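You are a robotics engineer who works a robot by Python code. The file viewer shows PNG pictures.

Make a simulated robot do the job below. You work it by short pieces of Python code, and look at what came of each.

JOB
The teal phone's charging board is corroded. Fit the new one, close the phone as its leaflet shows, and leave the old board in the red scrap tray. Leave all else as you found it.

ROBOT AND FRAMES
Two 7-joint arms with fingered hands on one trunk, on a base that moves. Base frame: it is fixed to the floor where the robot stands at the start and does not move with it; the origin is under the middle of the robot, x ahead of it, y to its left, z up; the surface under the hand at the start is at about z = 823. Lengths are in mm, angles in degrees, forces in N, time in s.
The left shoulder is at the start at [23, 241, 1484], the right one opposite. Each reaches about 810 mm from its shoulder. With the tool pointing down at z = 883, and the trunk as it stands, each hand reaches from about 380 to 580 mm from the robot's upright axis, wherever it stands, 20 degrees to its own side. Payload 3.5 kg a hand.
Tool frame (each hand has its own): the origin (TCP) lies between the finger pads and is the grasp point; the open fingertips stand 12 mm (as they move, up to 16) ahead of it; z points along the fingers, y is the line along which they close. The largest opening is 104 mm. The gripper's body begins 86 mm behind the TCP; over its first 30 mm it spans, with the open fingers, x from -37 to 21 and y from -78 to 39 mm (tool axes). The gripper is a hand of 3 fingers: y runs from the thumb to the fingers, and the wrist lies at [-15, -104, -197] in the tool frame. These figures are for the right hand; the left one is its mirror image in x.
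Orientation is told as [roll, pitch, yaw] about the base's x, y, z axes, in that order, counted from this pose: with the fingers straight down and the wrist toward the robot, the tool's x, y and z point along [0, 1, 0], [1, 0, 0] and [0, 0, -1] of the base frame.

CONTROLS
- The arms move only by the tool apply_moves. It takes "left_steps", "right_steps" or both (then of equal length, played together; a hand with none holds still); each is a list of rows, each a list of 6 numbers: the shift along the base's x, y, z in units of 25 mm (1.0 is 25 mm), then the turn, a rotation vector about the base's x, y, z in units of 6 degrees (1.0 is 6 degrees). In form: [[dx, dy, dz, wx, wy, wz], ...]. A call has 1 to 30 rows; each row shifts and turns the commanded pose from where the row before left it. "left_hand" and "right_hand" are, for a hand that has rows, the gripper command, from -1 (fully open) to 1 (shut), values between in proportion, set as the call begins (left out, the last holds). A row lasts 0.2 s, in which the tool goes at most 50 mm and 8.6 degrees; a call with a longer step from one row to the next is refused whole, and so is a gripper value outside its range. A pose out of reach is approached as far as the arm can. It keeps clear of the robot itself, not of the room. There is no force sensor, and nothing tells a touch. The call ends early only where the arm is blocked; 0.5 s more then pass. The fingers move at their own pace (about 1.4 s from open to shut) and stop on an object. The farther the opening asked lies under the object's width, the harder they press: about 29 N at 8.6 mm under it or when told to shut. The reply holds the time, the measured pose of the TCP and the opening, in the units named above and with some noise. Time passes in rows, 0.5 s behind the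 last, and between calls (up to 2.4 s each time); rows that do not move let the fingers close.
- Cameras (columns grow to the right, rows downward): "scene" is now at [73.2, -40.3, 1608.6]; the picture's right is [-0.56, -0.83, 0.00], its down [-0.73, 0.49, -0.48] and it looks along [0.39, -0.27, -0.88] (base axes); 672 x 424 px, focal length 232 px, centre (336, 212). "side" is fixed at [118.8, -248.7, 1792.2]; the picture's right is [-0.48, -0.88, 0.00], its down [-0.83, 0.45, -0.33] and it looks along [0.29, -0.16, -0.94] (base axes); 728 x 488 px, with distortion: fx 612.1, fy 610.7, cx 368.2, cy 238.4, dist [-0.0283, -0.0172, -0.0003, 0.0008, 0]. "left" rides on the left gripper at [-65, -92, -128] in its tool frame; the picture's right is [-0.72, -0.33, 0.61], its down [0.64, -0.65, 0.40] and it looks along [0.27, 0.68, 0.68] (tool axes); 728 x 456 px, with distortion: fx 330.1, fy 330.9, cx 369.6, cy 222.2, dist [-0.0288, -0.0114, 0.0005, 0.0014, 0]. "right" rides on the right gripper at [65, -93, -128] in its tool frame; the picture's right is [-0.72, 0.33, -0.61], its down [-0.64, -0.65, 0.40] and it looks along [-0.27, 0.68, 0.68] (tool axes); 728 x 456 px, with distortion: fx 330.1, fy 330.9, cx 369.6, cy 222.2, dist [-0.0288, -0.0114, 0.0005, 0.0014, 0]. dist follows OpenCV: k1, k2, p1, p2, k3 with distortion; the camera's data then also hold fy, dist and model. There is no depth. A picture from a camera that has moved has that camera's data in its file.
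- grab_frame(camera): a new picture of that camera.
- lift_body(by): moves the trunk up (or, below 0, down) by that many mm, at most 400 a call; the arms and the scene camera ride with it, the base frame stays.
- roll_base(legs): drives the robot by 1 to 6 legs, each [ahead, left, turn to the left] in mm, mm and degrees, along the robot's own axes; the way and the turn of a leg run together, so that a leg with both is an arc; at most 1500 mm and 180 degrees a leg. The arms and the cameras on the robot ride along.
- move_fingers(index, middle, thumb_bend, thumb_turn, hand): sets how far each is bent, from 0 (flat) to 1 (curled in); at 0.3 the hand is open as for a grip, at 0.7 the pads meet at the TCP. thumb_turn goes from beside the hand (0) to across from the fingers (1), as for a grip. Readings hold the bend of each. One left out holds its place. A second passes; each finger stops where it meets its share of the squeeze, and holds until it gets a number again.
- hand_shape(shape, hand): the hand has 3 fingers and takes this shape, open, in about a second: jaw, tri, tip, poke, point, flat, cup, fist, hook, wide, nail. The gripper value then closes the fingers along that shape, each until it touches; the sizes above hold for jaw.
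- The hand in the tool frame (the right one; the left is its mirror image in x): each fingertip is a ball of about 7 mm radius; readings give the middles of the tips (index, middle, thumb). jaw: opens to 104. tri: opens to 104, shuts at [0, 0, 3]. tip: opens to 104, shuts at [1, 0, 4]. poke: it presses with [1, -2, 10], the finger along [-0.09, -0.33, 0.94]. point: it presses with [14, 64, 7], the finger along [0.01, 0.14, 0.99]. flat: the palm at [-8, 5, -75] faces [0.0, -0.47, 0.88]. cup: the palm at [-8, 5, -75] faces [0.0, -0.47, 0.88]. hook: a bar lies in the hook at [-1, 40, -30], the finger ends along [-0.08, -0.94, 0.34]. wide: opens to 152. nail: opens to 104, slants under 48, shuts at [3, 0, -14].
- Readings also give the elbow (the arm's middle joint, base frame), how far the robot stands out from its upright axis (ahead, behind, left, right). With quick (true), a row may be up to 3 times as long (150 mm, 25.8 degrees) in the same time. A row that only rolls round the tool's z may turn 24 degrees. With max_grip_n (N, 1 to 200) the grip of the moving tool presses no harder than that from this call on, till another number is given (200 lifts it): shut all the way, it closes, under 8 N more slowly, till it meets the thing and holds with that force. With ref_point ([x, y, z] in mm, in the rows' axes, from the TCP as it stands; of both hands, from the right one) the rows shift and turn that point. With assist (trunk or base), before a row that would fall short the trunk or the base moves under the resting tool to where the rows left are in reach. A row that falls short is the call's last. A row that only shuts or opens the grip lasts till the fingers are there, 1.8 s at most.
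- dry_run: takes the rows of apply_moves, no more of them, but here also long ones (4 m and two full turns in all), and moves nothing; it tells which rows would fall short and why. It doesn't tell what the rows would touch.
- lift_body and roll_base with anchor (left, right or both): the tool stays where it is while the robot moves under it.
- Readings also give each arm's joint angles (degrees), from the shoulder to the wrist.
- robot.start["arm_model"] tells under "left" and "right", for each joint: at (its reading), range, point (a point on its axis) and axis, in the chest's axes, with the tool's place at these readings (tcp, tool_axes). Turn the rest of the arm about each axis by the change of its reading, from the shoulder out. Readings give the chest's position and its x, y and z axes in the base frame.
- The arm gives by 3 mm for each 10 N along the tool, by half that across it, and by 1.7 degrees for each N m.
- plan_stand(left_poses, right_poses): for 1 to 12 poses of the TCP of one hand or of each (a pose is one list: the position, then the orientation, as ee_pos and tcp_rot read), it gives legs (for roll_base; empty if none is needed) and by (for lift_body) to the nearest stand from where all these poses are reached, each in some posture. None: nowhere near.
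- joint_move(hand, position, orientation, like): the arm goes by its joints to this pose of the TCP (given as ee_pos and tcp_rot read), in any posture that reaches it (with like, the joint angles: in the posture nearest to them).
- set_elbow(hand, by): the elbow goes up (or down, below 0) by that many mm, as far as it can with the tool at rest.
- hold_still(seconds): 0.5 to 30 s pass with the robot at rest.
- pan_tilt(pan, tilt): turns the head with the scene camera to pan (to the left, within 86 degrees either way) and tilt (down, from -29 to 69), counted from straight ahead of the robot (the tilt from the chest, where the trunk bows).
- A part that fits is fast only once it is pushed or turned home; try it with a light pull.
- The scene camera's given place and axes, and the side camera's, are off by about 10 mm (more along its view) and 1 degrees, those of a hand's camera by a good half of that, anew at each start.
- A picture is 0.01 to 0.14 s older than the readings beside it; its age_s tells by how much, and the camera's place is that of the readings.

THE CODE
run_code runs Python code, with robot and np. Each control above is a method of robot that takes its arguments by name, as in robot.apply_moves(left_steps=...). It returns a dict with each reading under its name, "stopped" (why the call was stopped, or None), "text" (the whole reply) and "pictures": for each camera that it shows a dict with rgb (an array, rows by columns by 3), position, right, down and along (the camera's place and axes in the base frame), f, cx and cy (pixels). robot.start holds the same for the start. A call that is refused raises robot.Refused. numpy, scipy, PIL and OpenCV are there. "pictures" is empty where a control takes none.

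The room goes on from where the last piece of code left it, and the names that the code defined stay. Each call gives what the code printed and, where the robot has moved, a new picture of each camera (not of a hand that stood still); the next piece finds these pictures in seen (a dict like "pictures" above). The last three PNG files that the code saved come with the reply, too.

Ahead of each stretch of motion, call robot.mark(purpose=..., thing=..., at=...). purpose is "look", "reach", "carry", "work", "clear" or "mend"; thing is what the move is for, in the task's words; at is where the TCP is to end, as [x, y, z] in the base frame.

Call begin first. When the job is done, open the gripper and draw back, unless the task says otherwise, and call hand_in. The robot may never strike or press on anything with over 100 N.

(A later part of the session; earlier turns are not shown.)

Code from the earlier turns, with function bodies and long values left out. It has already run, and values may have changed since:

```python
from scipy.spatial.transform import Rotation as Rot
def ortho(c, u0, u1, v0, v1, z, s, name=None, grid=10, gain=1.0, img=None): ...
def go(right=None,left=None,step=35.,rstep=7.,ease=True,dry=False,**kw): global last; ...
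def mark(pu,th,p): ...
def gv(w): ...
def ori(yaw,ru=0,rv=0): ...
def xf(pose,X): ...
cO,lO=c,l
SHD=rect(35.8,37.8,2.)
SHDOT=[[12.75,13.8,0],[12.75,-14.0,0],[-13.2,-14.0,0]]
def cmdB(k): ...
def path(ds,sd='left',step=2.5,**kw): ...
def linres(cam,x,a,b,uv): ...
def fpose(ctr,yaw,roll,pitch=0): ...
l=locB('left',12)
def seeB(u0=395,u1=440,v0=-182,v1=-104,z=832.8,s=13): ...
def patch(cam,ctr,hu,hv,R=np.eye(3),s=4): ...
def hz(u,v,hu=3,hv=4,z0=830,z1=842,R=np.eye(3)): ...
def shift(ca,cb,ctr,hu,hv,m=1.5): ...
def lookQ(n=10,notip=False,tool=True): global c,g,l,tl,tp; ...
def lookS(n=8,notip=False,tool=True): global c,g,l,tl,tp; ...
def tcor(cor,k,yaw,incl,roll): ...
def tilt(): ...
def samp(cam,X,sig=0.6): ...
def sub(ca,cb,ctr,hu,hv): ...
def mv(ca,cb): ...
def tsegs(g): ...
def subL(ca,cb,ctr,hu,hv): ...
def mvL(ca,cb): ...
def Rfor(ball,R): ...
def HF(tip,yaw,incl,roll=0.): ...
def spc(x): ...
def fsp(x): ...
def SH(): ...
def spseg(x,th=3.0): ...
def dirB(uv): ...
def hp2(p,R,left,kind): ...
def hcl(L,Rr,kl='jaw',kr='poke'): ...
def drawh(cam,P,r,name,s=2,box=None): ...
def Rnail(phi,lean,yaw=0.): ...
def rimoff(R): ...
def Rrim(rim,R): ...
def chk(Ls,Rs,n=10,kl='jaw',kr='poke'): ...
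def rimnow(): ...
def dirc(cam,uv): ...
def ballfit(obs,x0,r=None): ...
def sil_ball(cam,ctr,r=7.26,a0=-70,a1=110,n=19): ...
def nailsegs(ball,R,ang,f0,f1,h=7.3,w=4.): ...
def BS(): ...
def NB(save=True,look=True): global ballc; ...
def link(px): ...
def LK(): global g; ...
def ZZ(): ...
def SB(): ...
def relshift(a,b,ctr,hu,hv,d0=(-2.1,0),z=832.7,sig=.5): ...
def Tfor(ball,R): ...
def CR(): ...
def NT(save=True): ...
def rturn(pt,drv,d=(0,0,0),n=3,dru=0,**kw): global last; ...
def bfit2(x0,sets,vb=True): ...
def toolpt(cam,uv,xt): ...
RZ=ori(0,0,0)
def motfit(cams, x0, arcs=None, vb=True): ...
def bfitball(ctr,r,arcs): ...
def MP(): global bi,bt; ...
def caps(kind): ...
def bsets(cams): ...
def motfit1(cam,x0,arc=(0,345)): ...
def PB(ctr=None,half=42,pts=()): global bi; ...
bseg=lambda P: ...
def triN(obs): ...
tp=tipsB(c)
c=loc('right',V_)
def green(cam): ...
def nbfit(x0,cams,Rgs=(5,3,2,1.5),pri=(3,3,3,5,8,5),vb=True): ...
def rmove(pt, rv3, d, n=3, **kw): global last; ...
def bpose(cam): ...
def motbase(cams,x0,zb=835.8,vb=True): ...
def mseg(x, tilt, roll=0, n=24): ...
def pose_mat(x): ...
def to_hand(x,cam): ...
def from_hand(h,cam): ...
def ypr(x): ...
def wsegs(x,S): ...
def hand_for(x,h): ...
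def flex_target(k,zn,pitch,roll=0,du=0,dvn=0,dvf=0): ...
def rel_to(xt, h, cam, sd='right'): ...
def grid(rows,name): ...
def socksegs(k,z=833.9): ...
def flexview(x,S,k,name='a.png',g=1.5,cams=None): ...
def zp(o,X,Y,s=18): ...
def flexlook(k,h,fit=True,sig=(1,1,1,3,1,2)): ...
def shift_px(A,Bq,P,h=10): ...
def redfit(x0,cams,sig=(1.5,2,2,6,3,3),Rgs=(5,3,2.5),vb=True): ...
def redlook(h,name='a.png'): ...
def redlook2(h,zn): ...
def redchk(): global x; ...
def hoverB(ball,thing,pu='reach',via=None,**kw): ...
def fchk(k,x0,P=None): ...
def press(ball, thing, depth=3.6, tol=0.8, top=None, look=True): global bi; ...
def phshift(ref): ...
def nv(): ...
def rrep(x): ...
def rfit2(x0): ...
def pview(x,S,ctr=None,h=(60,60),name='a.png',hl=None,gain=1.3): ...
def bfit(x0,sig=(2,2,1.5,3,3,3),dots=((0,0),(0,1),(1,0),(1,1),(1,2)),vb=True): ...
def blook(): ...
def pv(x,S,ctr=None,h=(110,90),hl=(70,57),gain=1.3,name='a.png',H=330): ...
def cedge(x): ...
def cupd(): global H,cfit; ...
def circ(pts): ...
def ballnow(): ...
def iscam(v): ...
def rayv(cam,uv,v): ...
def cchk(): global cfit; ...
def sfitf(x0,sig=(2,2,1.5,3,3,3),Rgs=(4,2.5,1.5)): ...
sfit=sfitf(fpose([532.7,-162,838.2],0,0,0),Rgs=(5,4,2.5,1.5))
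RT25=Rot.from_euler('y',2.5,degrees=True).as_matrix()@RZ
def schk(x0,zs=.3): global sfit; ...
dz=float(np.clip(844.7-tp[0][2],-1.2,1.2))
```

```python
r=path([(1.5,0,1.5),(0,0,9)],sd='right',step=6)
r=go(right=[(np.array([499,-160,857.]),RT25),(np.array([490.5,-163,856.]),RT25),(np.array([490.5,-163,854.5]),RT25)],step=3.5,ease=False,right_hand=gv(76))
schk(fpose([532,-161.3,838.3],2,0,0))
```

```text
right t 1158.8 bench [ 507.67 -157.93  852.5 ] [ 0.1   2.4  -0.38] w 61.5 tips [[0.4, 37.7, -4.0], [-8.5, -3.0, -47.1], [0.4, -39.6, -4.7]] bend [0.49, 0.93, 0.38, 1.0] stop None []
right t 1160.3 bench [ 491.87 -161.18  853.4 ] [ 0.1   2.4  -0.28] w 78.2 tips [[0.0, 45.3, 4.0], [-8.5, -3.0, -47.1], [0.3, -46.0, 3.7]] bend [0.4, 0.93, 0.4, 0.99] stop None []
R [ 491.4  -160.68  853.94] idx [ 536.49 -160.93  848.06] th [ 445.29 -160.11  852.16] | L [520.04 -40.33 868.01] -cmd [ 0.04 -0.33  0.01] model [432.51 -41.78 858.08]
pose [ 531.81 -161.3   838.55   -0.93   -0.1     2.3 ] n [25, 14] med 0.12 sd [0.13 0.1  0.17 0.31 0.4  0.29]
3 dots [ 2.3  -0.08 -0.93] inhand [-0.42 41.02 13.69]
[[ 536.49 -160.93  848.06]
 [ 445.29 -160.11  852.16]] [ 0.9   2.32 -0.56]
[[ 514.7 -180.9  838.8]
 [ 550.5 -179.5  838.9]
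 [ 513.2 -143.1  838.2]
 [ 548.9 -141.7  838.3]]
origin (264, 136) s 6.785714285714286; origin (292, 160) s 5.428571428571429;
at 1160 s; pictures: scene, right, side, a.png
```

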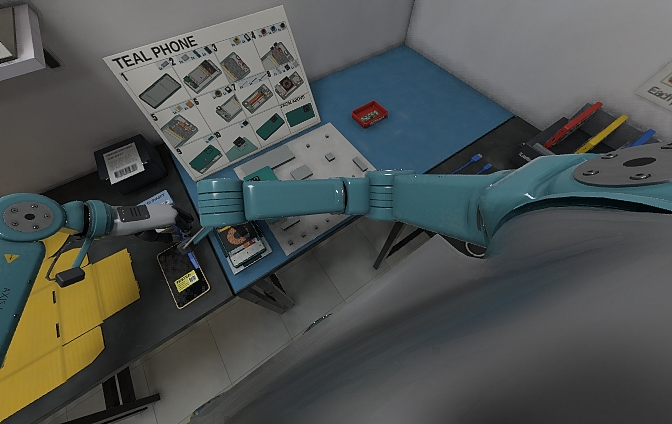

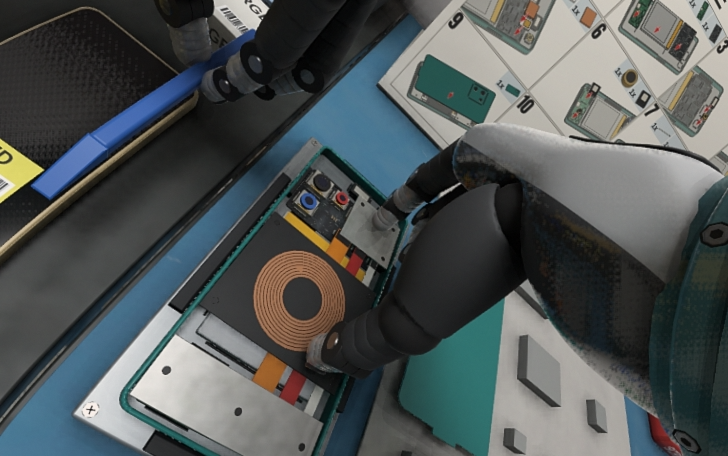

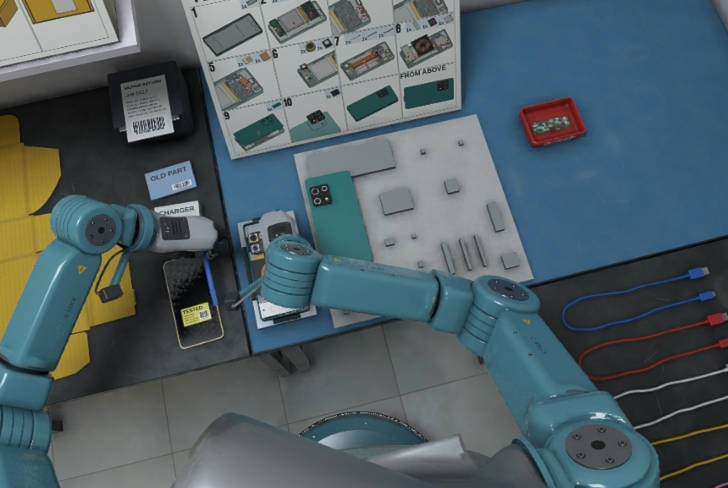

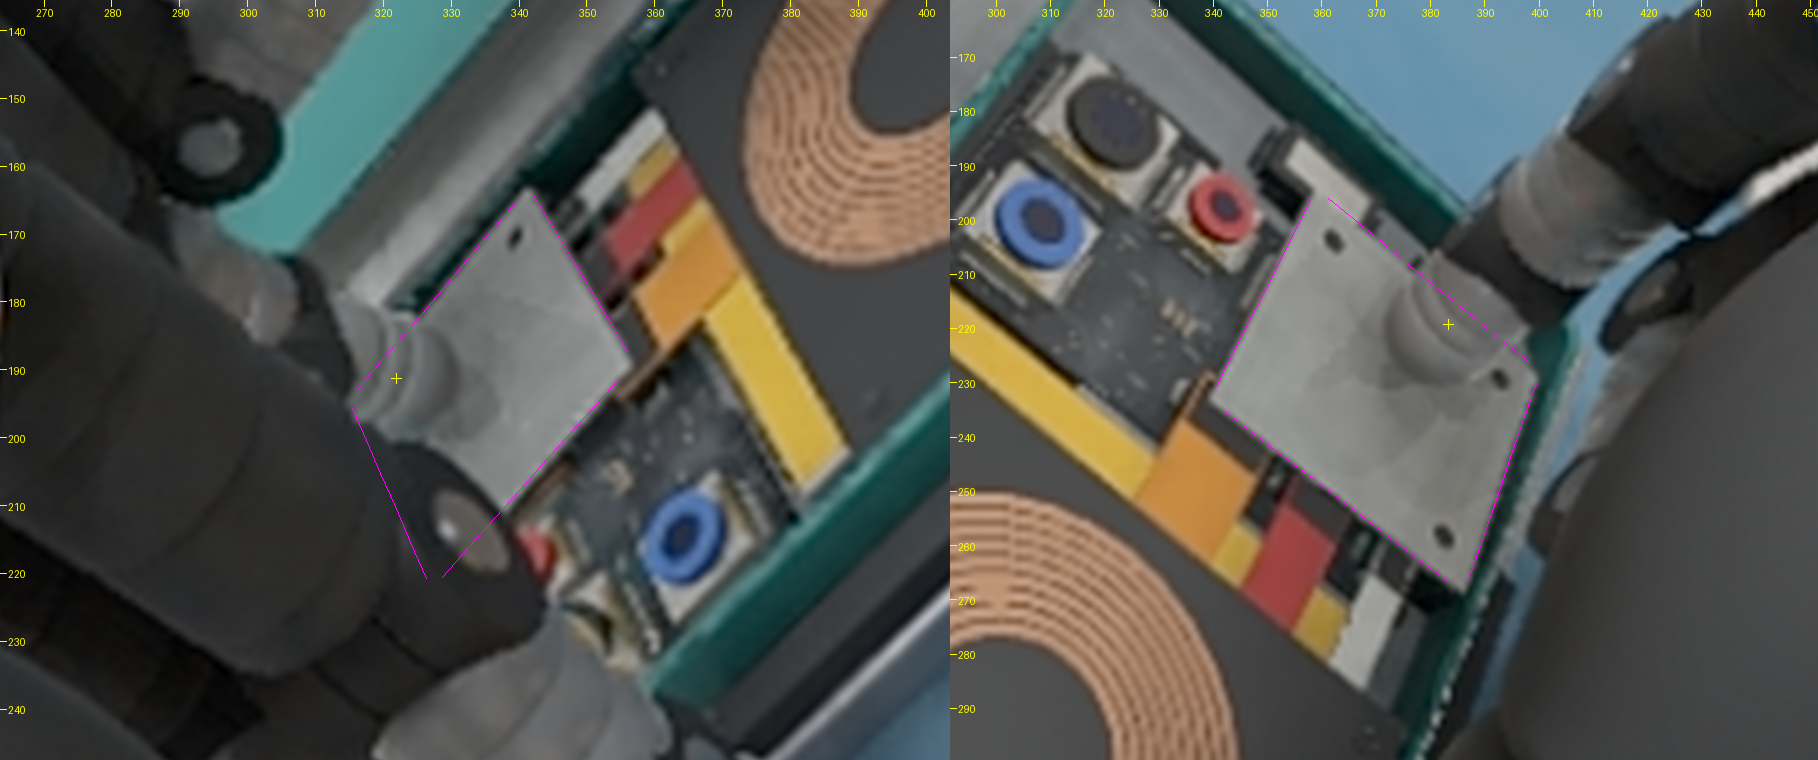

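```python
import time,inspect
print(cmdB('right'))
```

```text
(array([ 490.5, -163. ,  854.5]), array([[-0.  ,  1.  , -0.04],
       [ 1.  , -0.  , -0.  ],
       [ 0.  , -0.04, -1.  ]]))
at 1160 s; pictures: none, as the robot has not moved
```

```python
mark('mend','shield',(484,-163.2,851))
path([(-7.0,-2.5,-1.5),(0,0,-1.3)],sd='right',step=3.)
schk(sfit)
```

```text
right t 1161.3 bench [ 485.14 -161.92  851.6 ] [ 0.1   2.3  -0.18] w 78.2 tips [[0.0, 45.3, 4.0], [-8.5, -3.0, -47.1], [0.3, -46.0, 3.7]] bend [0.4, 0.93, 0.4, 0.99] stop None []
R [ 484.81 -162.27  851.95] idx [ 529.9  -162.5   846.04] th [ 438.7  -161.71  850.19] | L [520.07 -40.38 868.  ] -cmd [ 0.07 -0.38  0.  ] model [432.54 -41.82 858.07]
pose [ 531.58 -161.06  838.57   -0.98    0.23    2.17] n [24, 14] med 0.16 sd [0.14 0.1  0.17 0.33 0.42 0.33]
2 dots [ 2.16  0.24 -0.98] inhand [ 1.44 47.28 11.4 ]
[[ 529.9  -162.5   846.04]
 [ 438.7  -161.71  850.19]] [1.31 3.23 0.25]
[[ 514.4 -180.6  839. ]
 [ 550.2 -179.3  838.8]
 [ 513.  -142.8  838.3]
 [ 548.7 -141.5  838.2]]
origin (265, 136) s 6.785714285714286; origin (295, 151) s 5.428571428571429;
at 1161 s; pictures: scene, right, side, a.png
```

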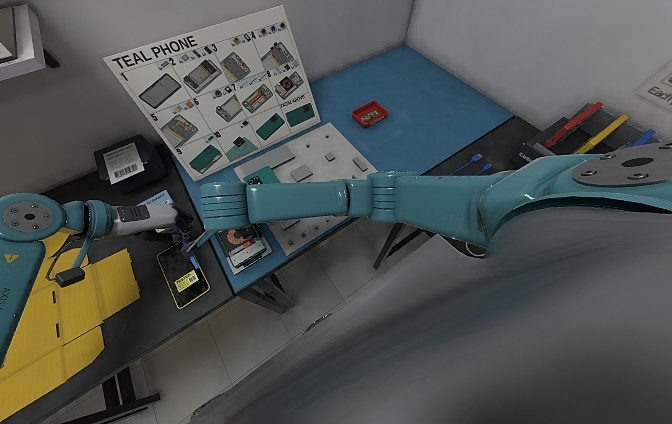

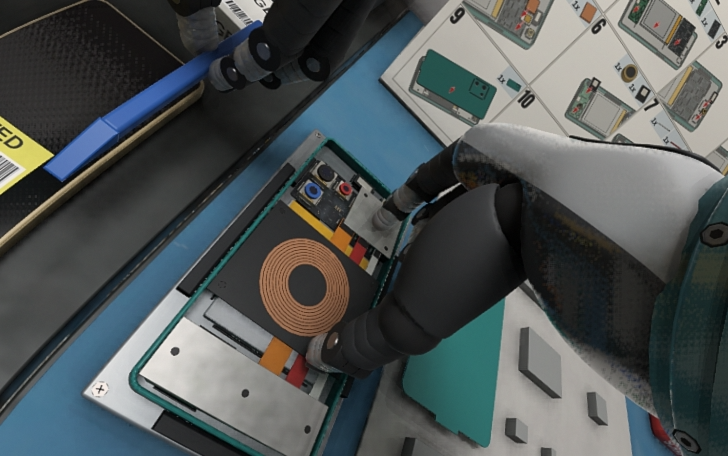

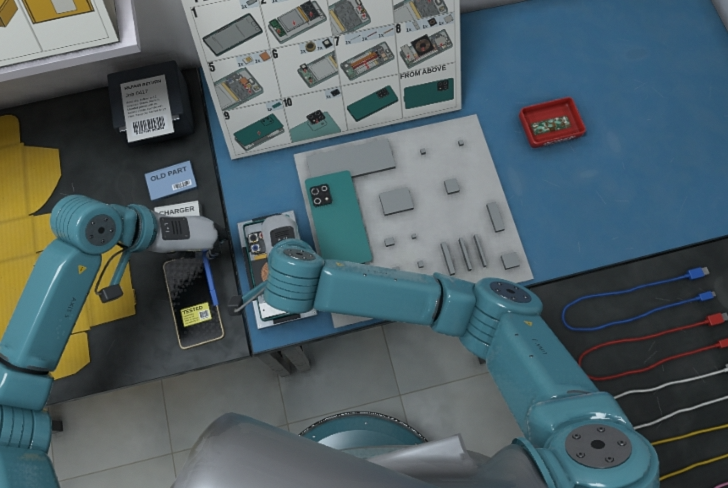

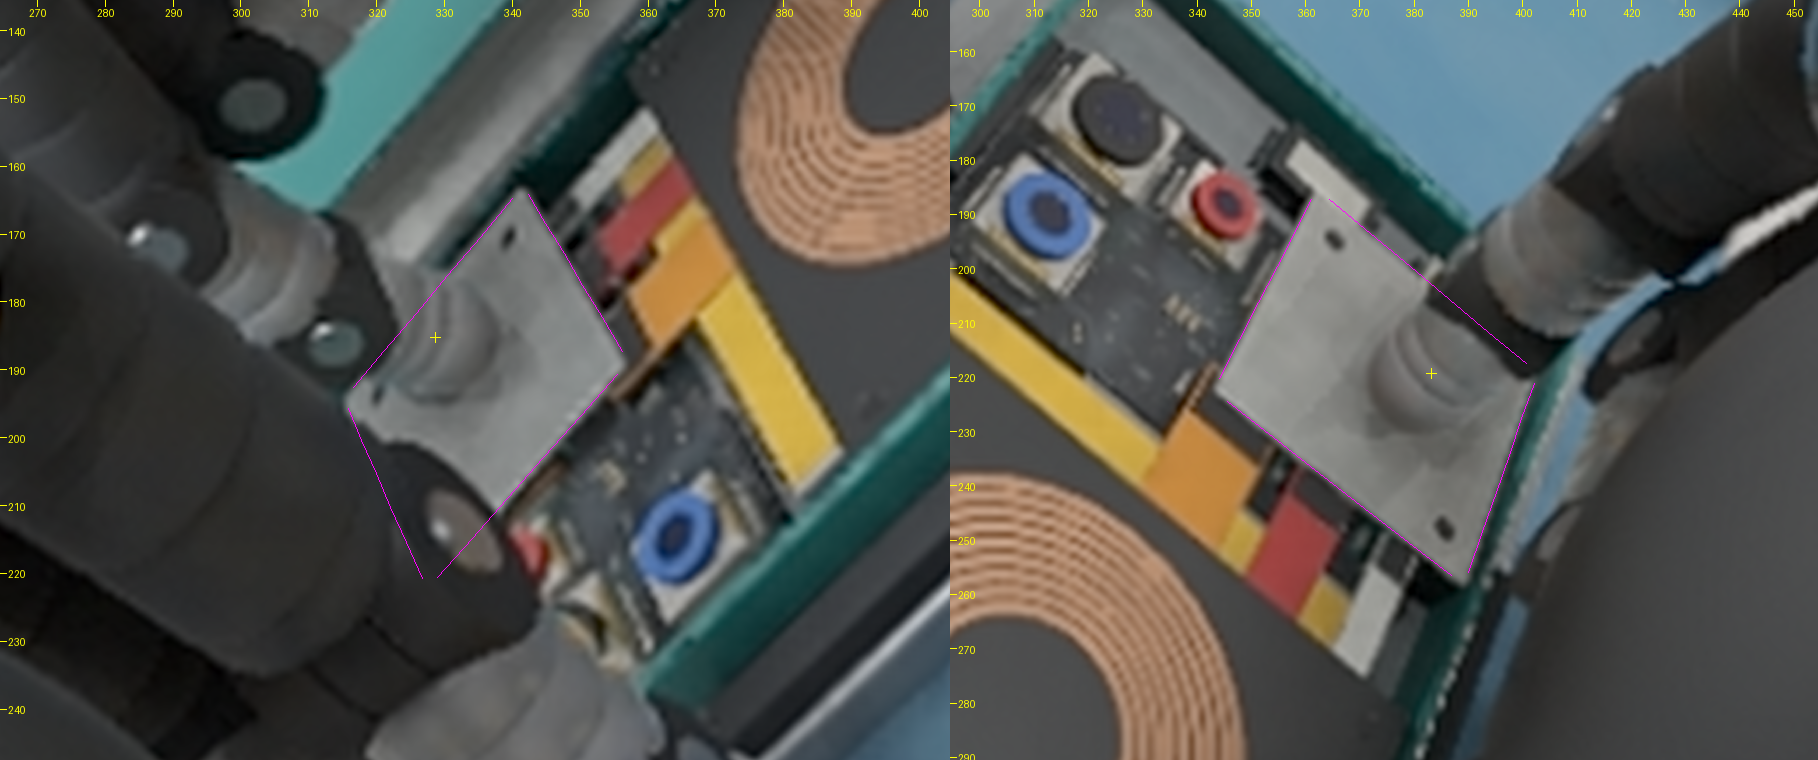

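```python
mark('mend','shield',(480,-163,851))
path([(-0.3,-0.1,-0.5),(-3.5,-0.8,0)],sd='right',step=1.3)
schk(fpose([528.5,-161.5,838.3],1,0,0))
```

```text
right t 1162.6 bench [ 480.49 -164.29  849.8 ] [ 0.2   2.3  -0.18] w 77.5 tips [[0.0, 45.3, 4.0], [-8.5, -3.0, -47.1], [0.3, -46.0, 3.7]] bend [0.4, 0.93, 0.4, 0.99] stop None []
R [ 479.97 -164.13  851.31] idx [ 525.07 -164.36  845.47] th [ 433.86 -163.57  849.5 ] | L [520.   -40.46 868.02] -cmd [ 0.   -0.46  0.02] model [432.47 -41.89 858.08]
pose [ 530.98 -161.52  838.93   -1.84    0.75    2.15] n [22, 14] med 0.17 sd [0.13 0.11 0.16 0.35 0.37 0.35]
3 dots [ 2.14  0.78 -1.82] inhand [ 2.86 51.46 10.29]
[[ 525.07 -164.36  845.47]
 [ 433.86 -163.57  849.5 ]] [0.27 2.27 0.11]
[[ 513.8 -181.1  839.8]
 [ 549.6 -179.7  839.3]
 [ 512.4 -143.3  838.6]
 [ 548.2 -142.   838.1]]
origin (265, 135) s 6.785714285714286; origin (297, 145) s 5.428571428571429;
at 1163 s; pictures: scene, right, side, a.png
```

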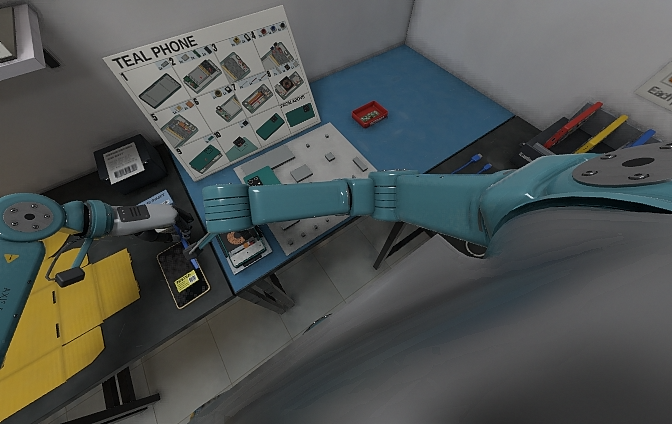

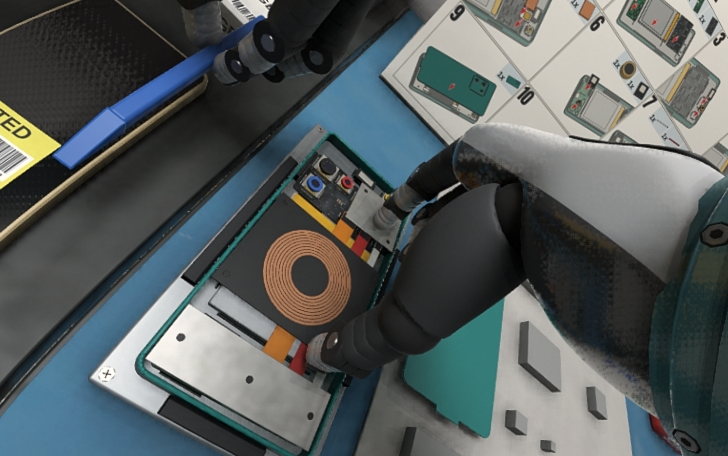

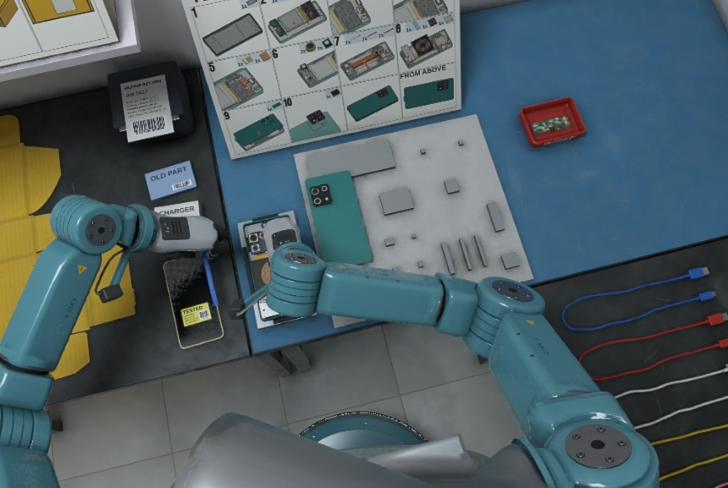

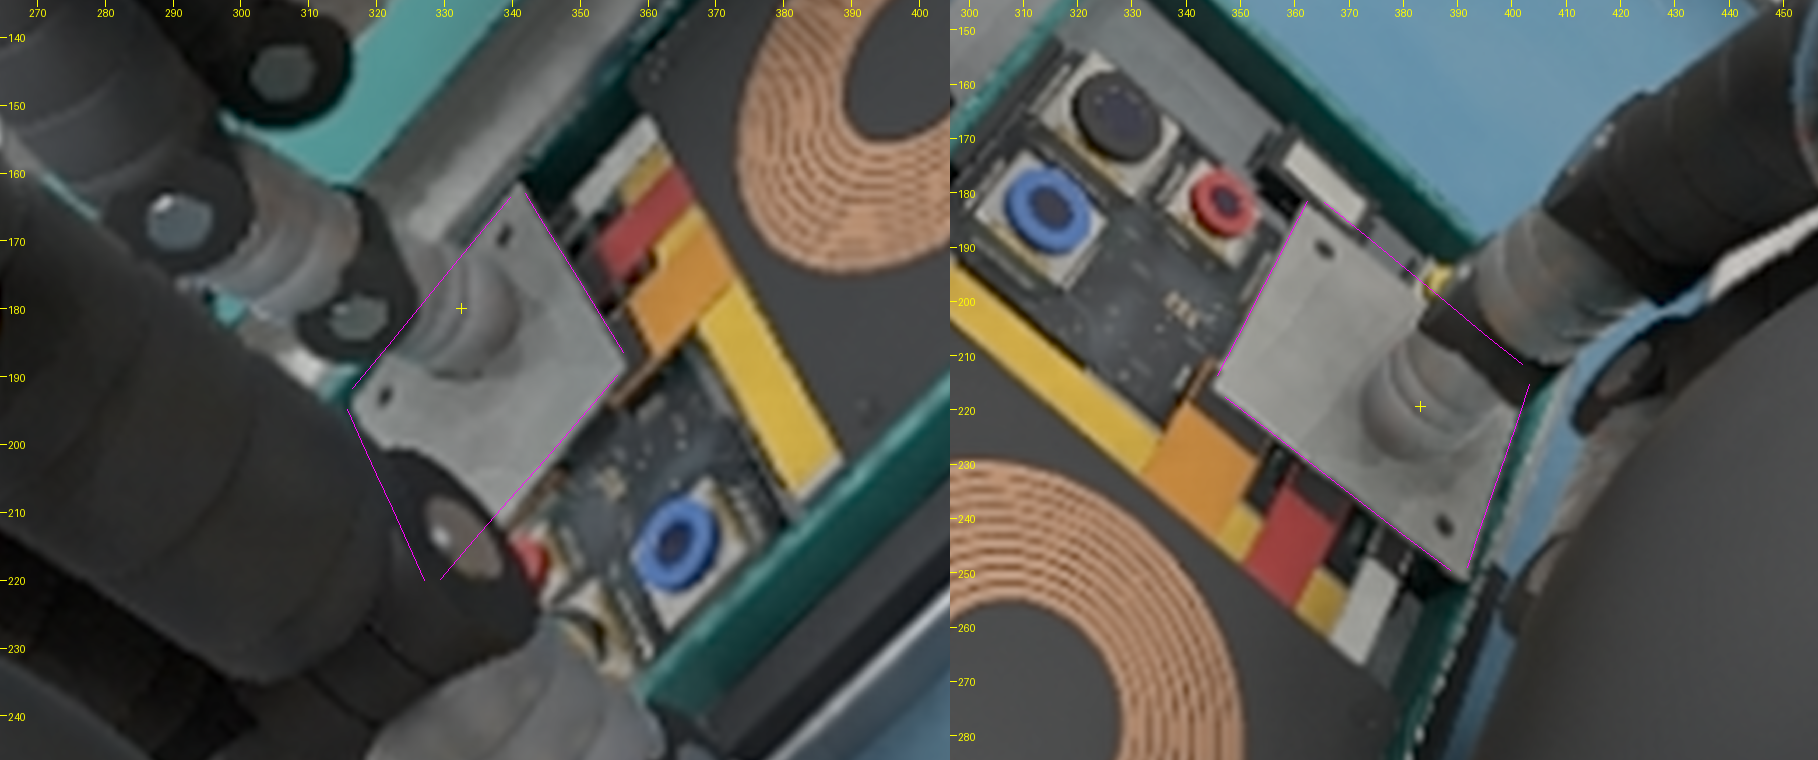

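```python
mark('mend','shield',(476.5,-164,850))
path([(0,0,-1.0),(-3.3,-0.2,0)],sd='right',step=1.3)
schk(fpose([529.5,-161.5,838.3],1.5,0,0),zs=.2)
```

```text
right t 1163.7 bench [ 477.69 -163.89  850.7 ] [ 0.2   2.1  -0.18] w 76.4 tips [[0.0, 45.8, 4.1], [-8.5, -3.0, -47.1], [0.3, -46.0, 3.7]] bend [0.4, 0.93, 0.4, 0.99] stop None []
R [ 477.79 -165.05  850.61] idx [ 523.4  -165.32  844.82] th [ 431.68 -164.45  848.61] | L [520.03 -40.28 867.98] -cmd [ 0.03 -0.28 -0.02] model [432.5  -41.74 858.05]
pose [ 530.99 -161.84  838.48   -1.09   -0.24    1.89] n [21, 13] med 0.18 sd [0.13 0.1  0.14 0.38 0.4  0.34]
3 dots [ 1.89 -0.22 -1.1 ] inhand [ 3.51 53.6  10.17]
[[ 523.4  -165.32  844.82]
 [ 431.68 -164.45  848.61]] [1.39 1.55 0.41]
[[ 513.7 -181.3  838.8]
 [ 549.5 -180.1  838.9]
 [ 512.5 -143.5  838. ]
 [ 548.3 -142.4  838.2]]
origin (265, 135) s 6.785714285714286; origin (297, 142) s 5.428571428571429;
at 1164 s; pictures: scene, side, a.png
```

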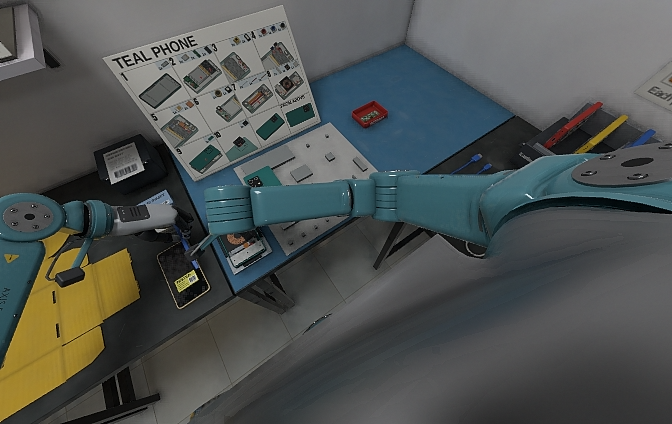

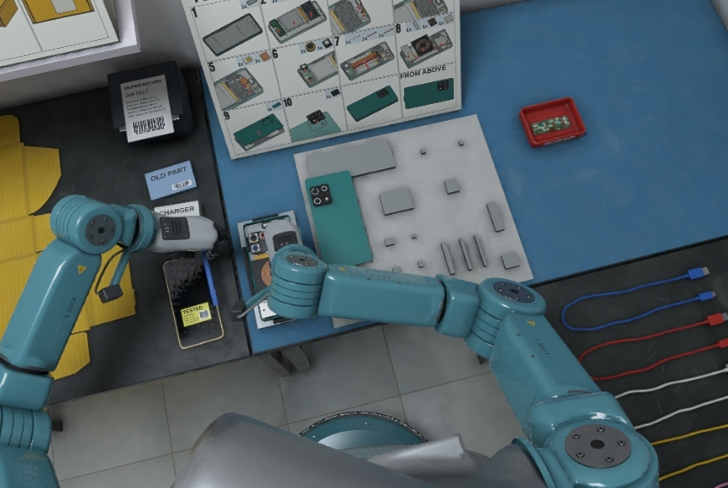

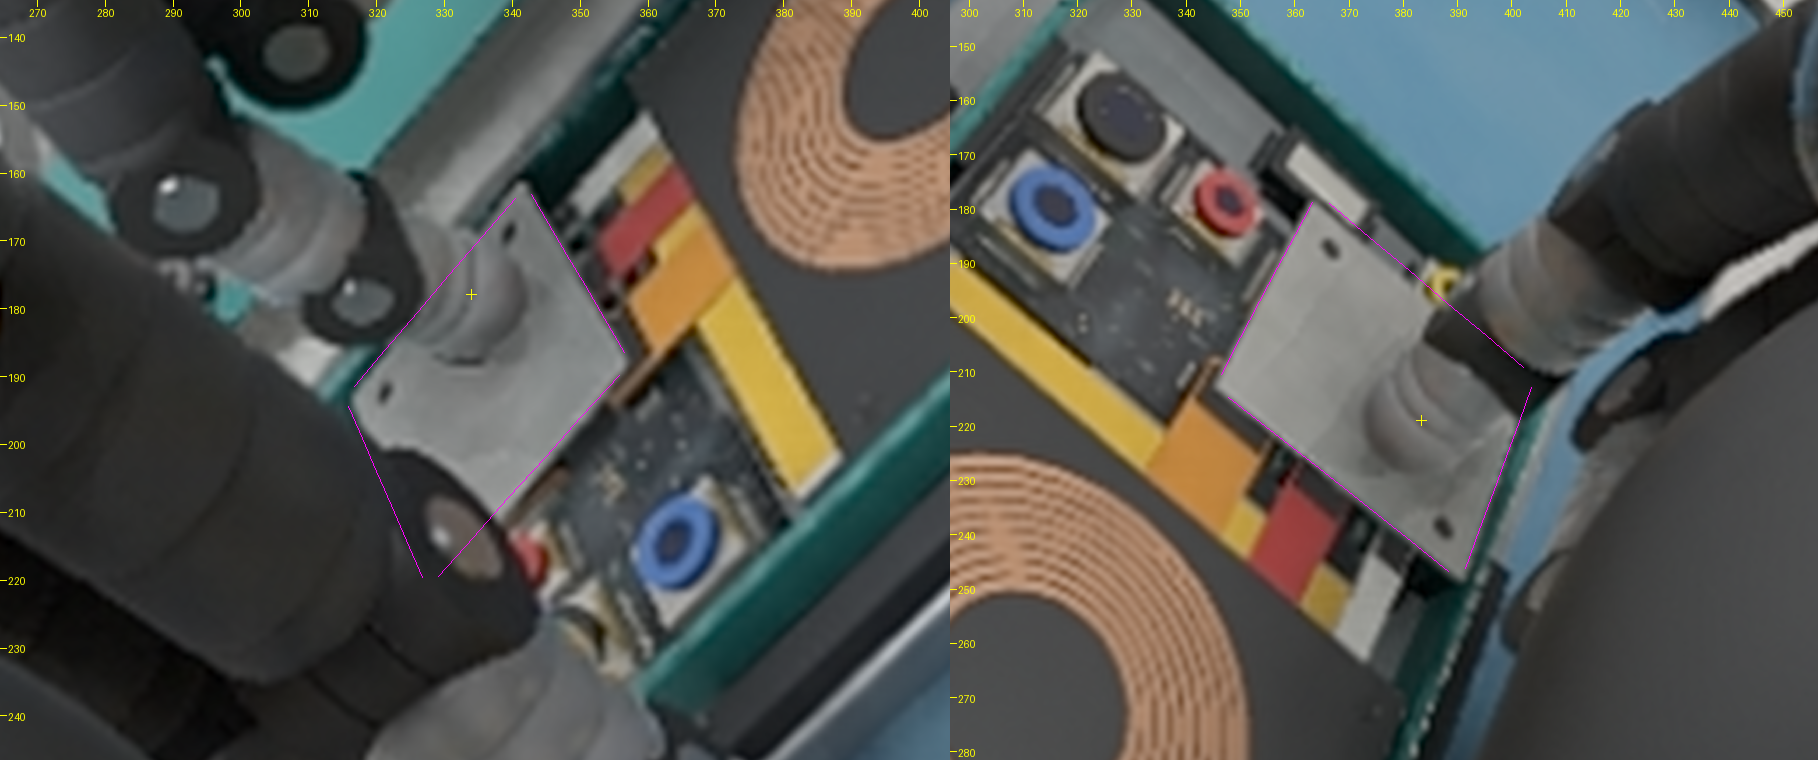

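```python
print(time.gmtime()[3:6])
print(SHD, SHDOT)
ims=[ortho(cm,500,566,-187,-130,z,8,None,gain=1.5) for cm,z in ((c,838.),(l,838.),(cO,837.),(lO,837.))]
from PIL import Image
print([type(i) for i in ims])
ims=[i if isinstance(i,Image.Image) else Image.fromarray(i) for i in ims]
w=sum(i.width for i in ims); im=Image.new('RGB',(w,ims[0].height)); x=0
for i in ims: im.paste(i,(x,0)); x+=i.width
im.save('a.png')
```

```text
(16, 8, 12)
[((-17.9, -16.9, 0.0), (-17.9, 16.9, 0.0)), ((17.9, -16.9, 0.0), (17.9, 16.9, 0.0)), ((-15.899999999999999, -18.9, 0.0), (15.899999999999999, -18.9, 0.0)), ((-15.899999999999999, 18.9, 0.0), (15.899999999999999, 18.9, 0.0))] [[12.75, 13.8, 0], [12.75, -14.0, 0], [-13.2, -14.0, 0]]
[<class 'PIL.Image.Image'>, <class 'PIL.Image.Image'>, <class 'PIL.Image.Image'>, <class 'PIL.Image.Image'>]
at 1164 s; pictures: a.png
```

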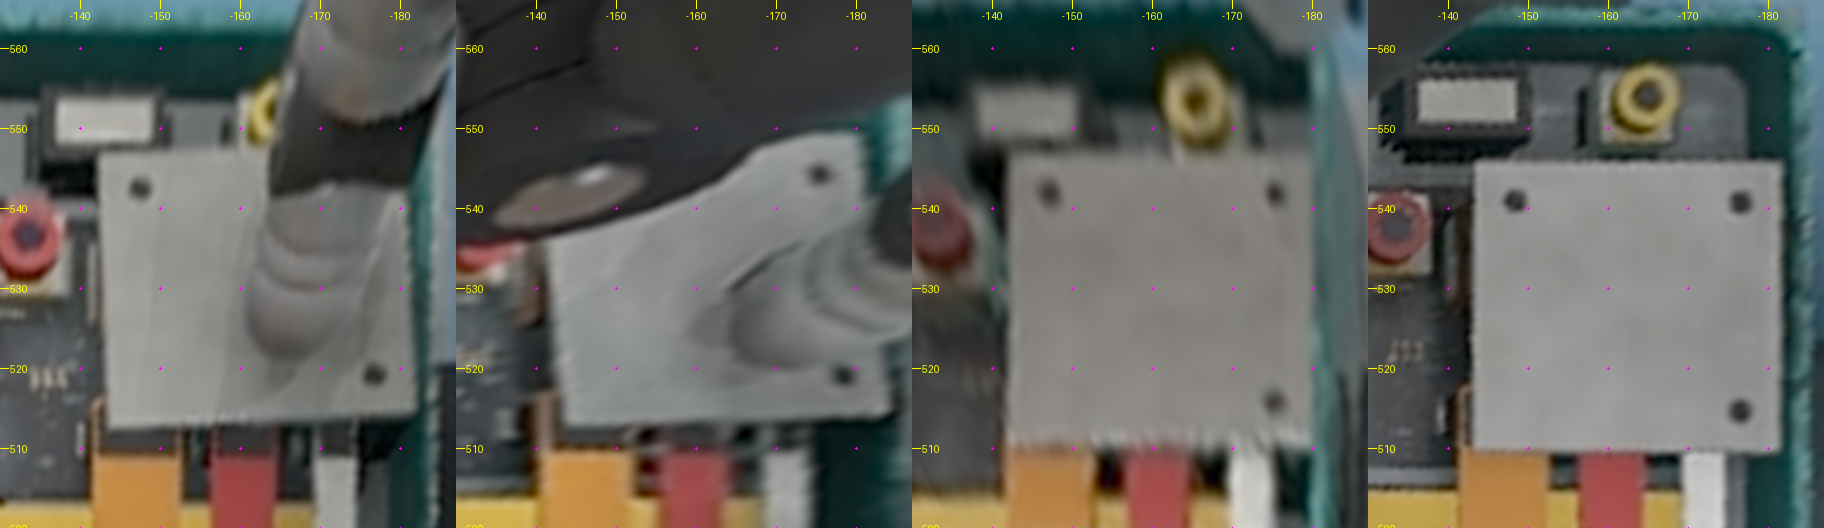

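```python
mark('mend','shield',(475.5,-162.5,850))
path([(-0.6,2.2,-0.3),(-1.8,0.6,0)],sd='right',step=1.2)
schk(fpose([530,-161.3,838.5],1,-1,0),zs=.4)
def so():
    ims=[ortho(cm,500,566,-187,-130,z,8,None,gain=1.5) for cm,z in ((c,838.),(l,838.),(lO,838.))]
    w=sum(i.width for i in ims); im=Image.new('RGB',(w,ims[0].height)); x=0
    for i in ims: im.paste(i,(x,0)); x+=i.width
    im.save('a.png')
so()
```

```text
right t 1165.0 bench [ 475.93 -162.7   850.2 ] [ 0.1   2.1  -0.48] w 75.8 tips [[-0.5, 44.5, 4.6], [-8.5, -3.0, -47.1], [0.3, -46.0, 3.7]] bend [0.41, 0.93, 0.4, 0.99] stop None []
R [ 474.76 -162.58  851.32] idx [ 519.05 -163.45  845.07] th [ 428.66 -161.89  849.33] | L [520.02 -40.5  868.01] -cmd [ 0.02 -0.5   0.01] model [432.49 -41.94 858.07]
pose [ 528.19 -161.27  837.91   -0.25   -0.25    0.36] n [22, 16] med 0.13 sd [0.15 0.11 0.17 0.33 0.37 0.36]
1 dots [ 0.36 -0.25 -0.25] inhand [ 1.74 53.88 11.43]
[[ 519.05 -163.45  845.07]
 [ 428.66 -161.89  849.33]] [0.76 1.22 1.42]
[[ 510.4 -180.3  837.9]
 [ 546.2 -180.1  838.1]
 [ 510.2 -142.5  837.7]
 [ 546.  -142.3  837.9]]
origin (268, 133) s 6.785714285714286; origin (298, 144) s 5.428571428571429;
at 1165 s; pictures: scene, side, a.png
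```

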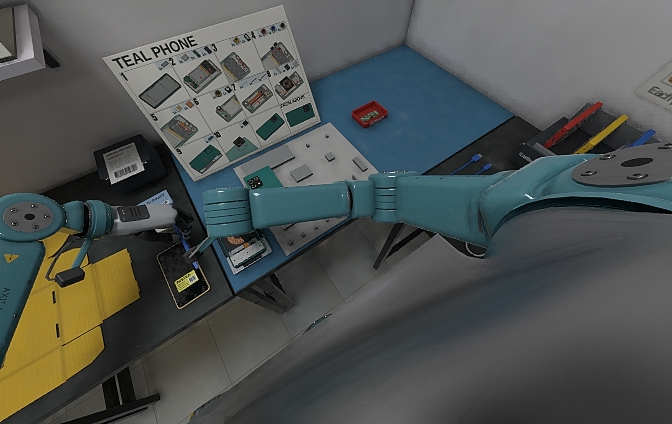

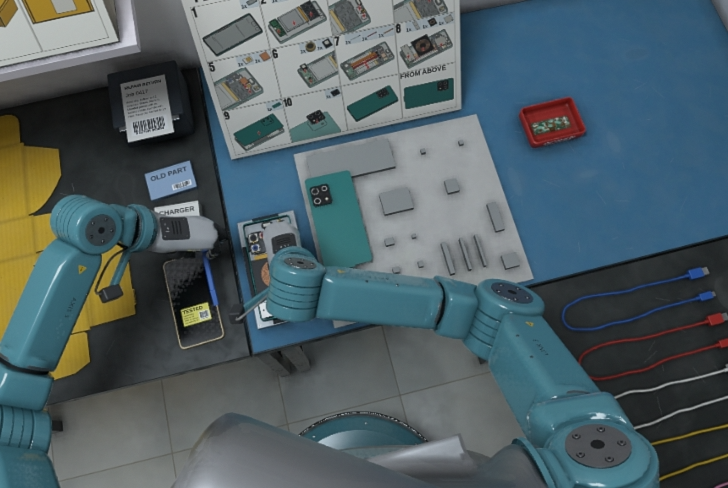

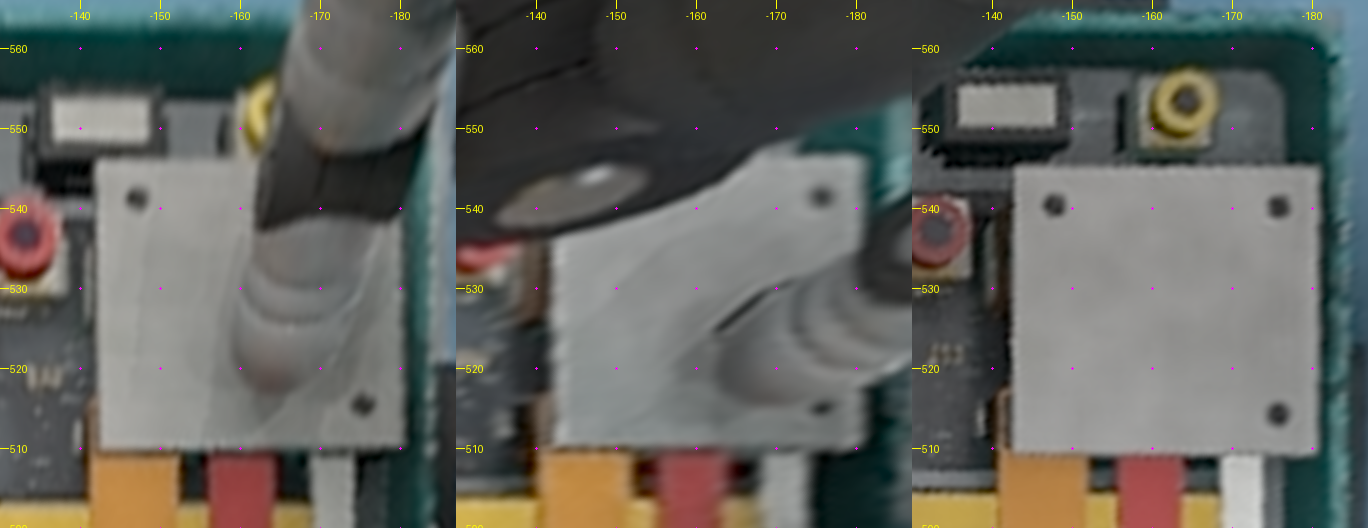

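```python
mark('work','shield',(484,-162,848))
path([(-0.4,-0.4,-0.3),(0,0,-1.8),(0,0,.01)],sd='right',step=1.5)
p,R=cmdB('right'); R4=ori(0,0,4.5)
print(np.round(R4-R,2))
p1=p+[4,0.8,6.5]; p2=p+[9.8,1.4,6.5]
go(right=[(p+[0,0,5],R),(p2+[0,0,.5],R4),(p2+[0,0,-3.2],R4)],step=4.,ease=False)
path([(0,0,-4.6),(0,0,.01)],sd='right',step=2.)
schk(sfit,zs=.4); so()
```

```text
right t 1165.9 bench [ 475.79 -162.95  850.4 ] [ 0.2   1.7  -0.58] w 77.5 tips [[-0.1, 43.3, 4.2], [-8.5, -3.0, -47.1], [1.6, -47.1, 3.8]] bend [0.42, 0.93, 0.4, 0.99] stop None []
[[ 0.   -0.   -0.03]
 [-0.    0.    0.  ]
 [ 0.   -0.03  0.  ]]
right t 1167.2 bench [ 483.22 -160.16  853.1 ] [ 0.2   4.2  -0.48] w 78.6 tips [[-0.7, 44.2, 4.2], [-8.5, -3.0, -47.1], [0.1, -46.5, 3.3]] bend [0.4, 0.93, 0.4, 0.99] stop None []
right t 1168.3 bench [ 484.7  -160.28  851.2 ] [ 0.5   3.4  -0.48] w 75.4 tips [[-0.1, 44.3, 3.9], [-8.5, -3.0, -47.1], [0.5, -45.5, 2.5]] bend [0.42, 0.93, 0.4, 0.99] stop None []
R [ 484.41 -159.86  851.83] idx [ 528.41 -160.29  845.37] th [ 438.84 -158.97  851.96] | L [520.21 -40.06 868.66] -cmd [ 0.21 -0.06  0.66] model [432.68 -41.49 858.66]
pose [ 526.3  -161.24  838.64   -0.57   -0.25    0.42] n [22, 16] med 0.16 sd [0.13 0.1  0.16 0.29 0.38 0.3 ]
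4 dots [ 0.42 -0.24 -0.57] inhand [-1.11 42.59 10.74]
[[ 528.41 -160.29  845.37]
 [ 438.84 -158.97  851.96]] [1.01 2.94 5.31]
[[ 508.5 -180.3  838.8]
 [ 544.3 -180.   838.9]
 [ 508.3 -142.5  838.4]
 [ 544.1 -142.2  838.5]]
origin (269, 131) s 6.785714285714286; origin (297, 158) s 5.428571428571429;
at 1168 s; pictures: scene, right, side, a.png
```

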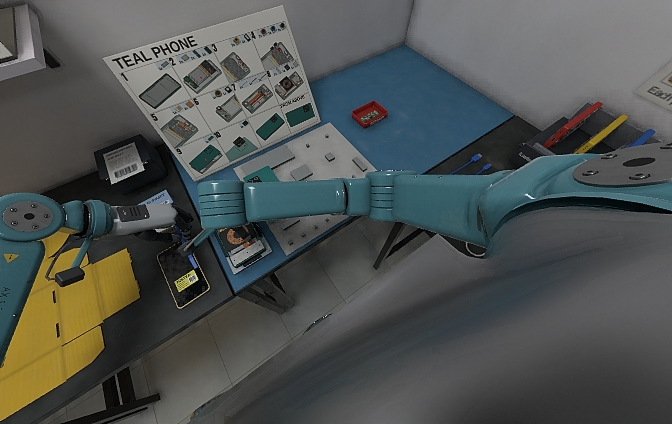

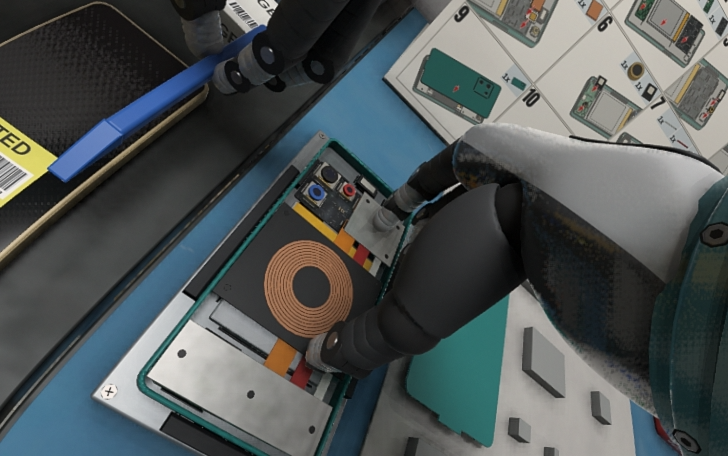

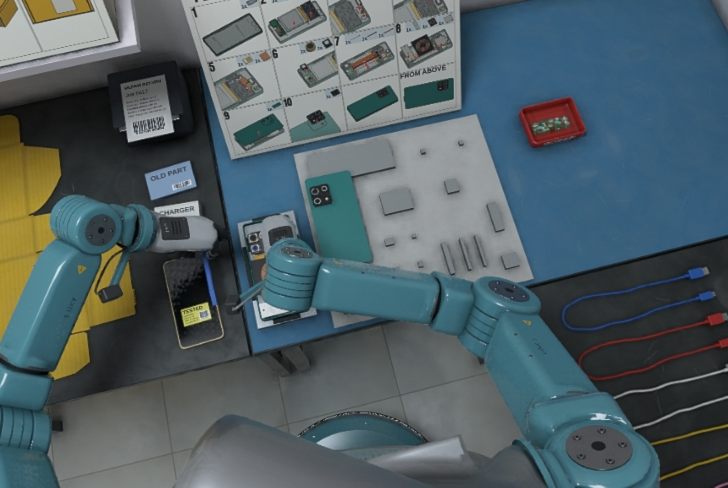

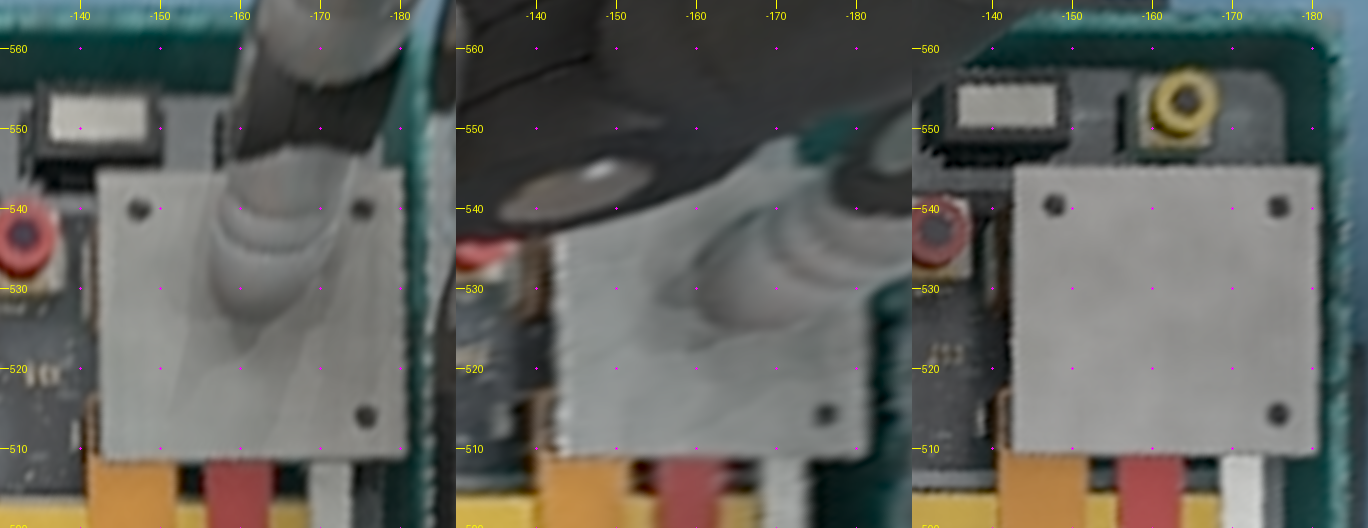

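```python
mark('work','shield',(487,-161,851))
path([(0,0,3.6),(2.6,-0.8,0),(0,0,.01)],sd='right',step=1.3)
schk(sfit,zs=.4); so()
```

```text
right t 1169.7 bench [ 486.27 -161.52  853.  ] [ 0.2   3.9  -0.38] w 76.7 tips [[-0.2, 44.7, 4.1], [-8.5, -3.0, -47.1], [-0.2, -46.2, 3.5]] bend [0.41, 0.93, 0.4, 0.99] stop None []
R [ 486.26 -161.49  852.7 ] idx [ 530.59 -161.99  845.65] th [ 439.93 -161.34  852.26] | L [520.61 -40.11 868.34] -cmd [ 0.61 -0.11  0.34] model [433.06 -41.46 858.53]
pose [ 526.93 -161.41  838.59   -0.22   -1.      0.54] n [24, 16] med 0.15 sd [0.13 0.1  0.16 0.3  0.38 0.29]
4 dots [ 0.54 -1.   -0.23] inhand [ 0.32 41.51 11.39]
[[ 530.59 -161.99  845.65]
 [ 439.93 -161.34  852.26]] [0.26 2.11 2.57]
[[ 509.2 -180.5  838.3]
 [ 545.  -180.1  839. ]
 [ 508.9 -142.7  838.2]
 [ 544.6 -142.3  838.8]]
origin (269, 131) s 6.785714285714286; origin (294, 158) s 5.428571428571429;
at 1170 s; pictures: scene, side, a.png
```

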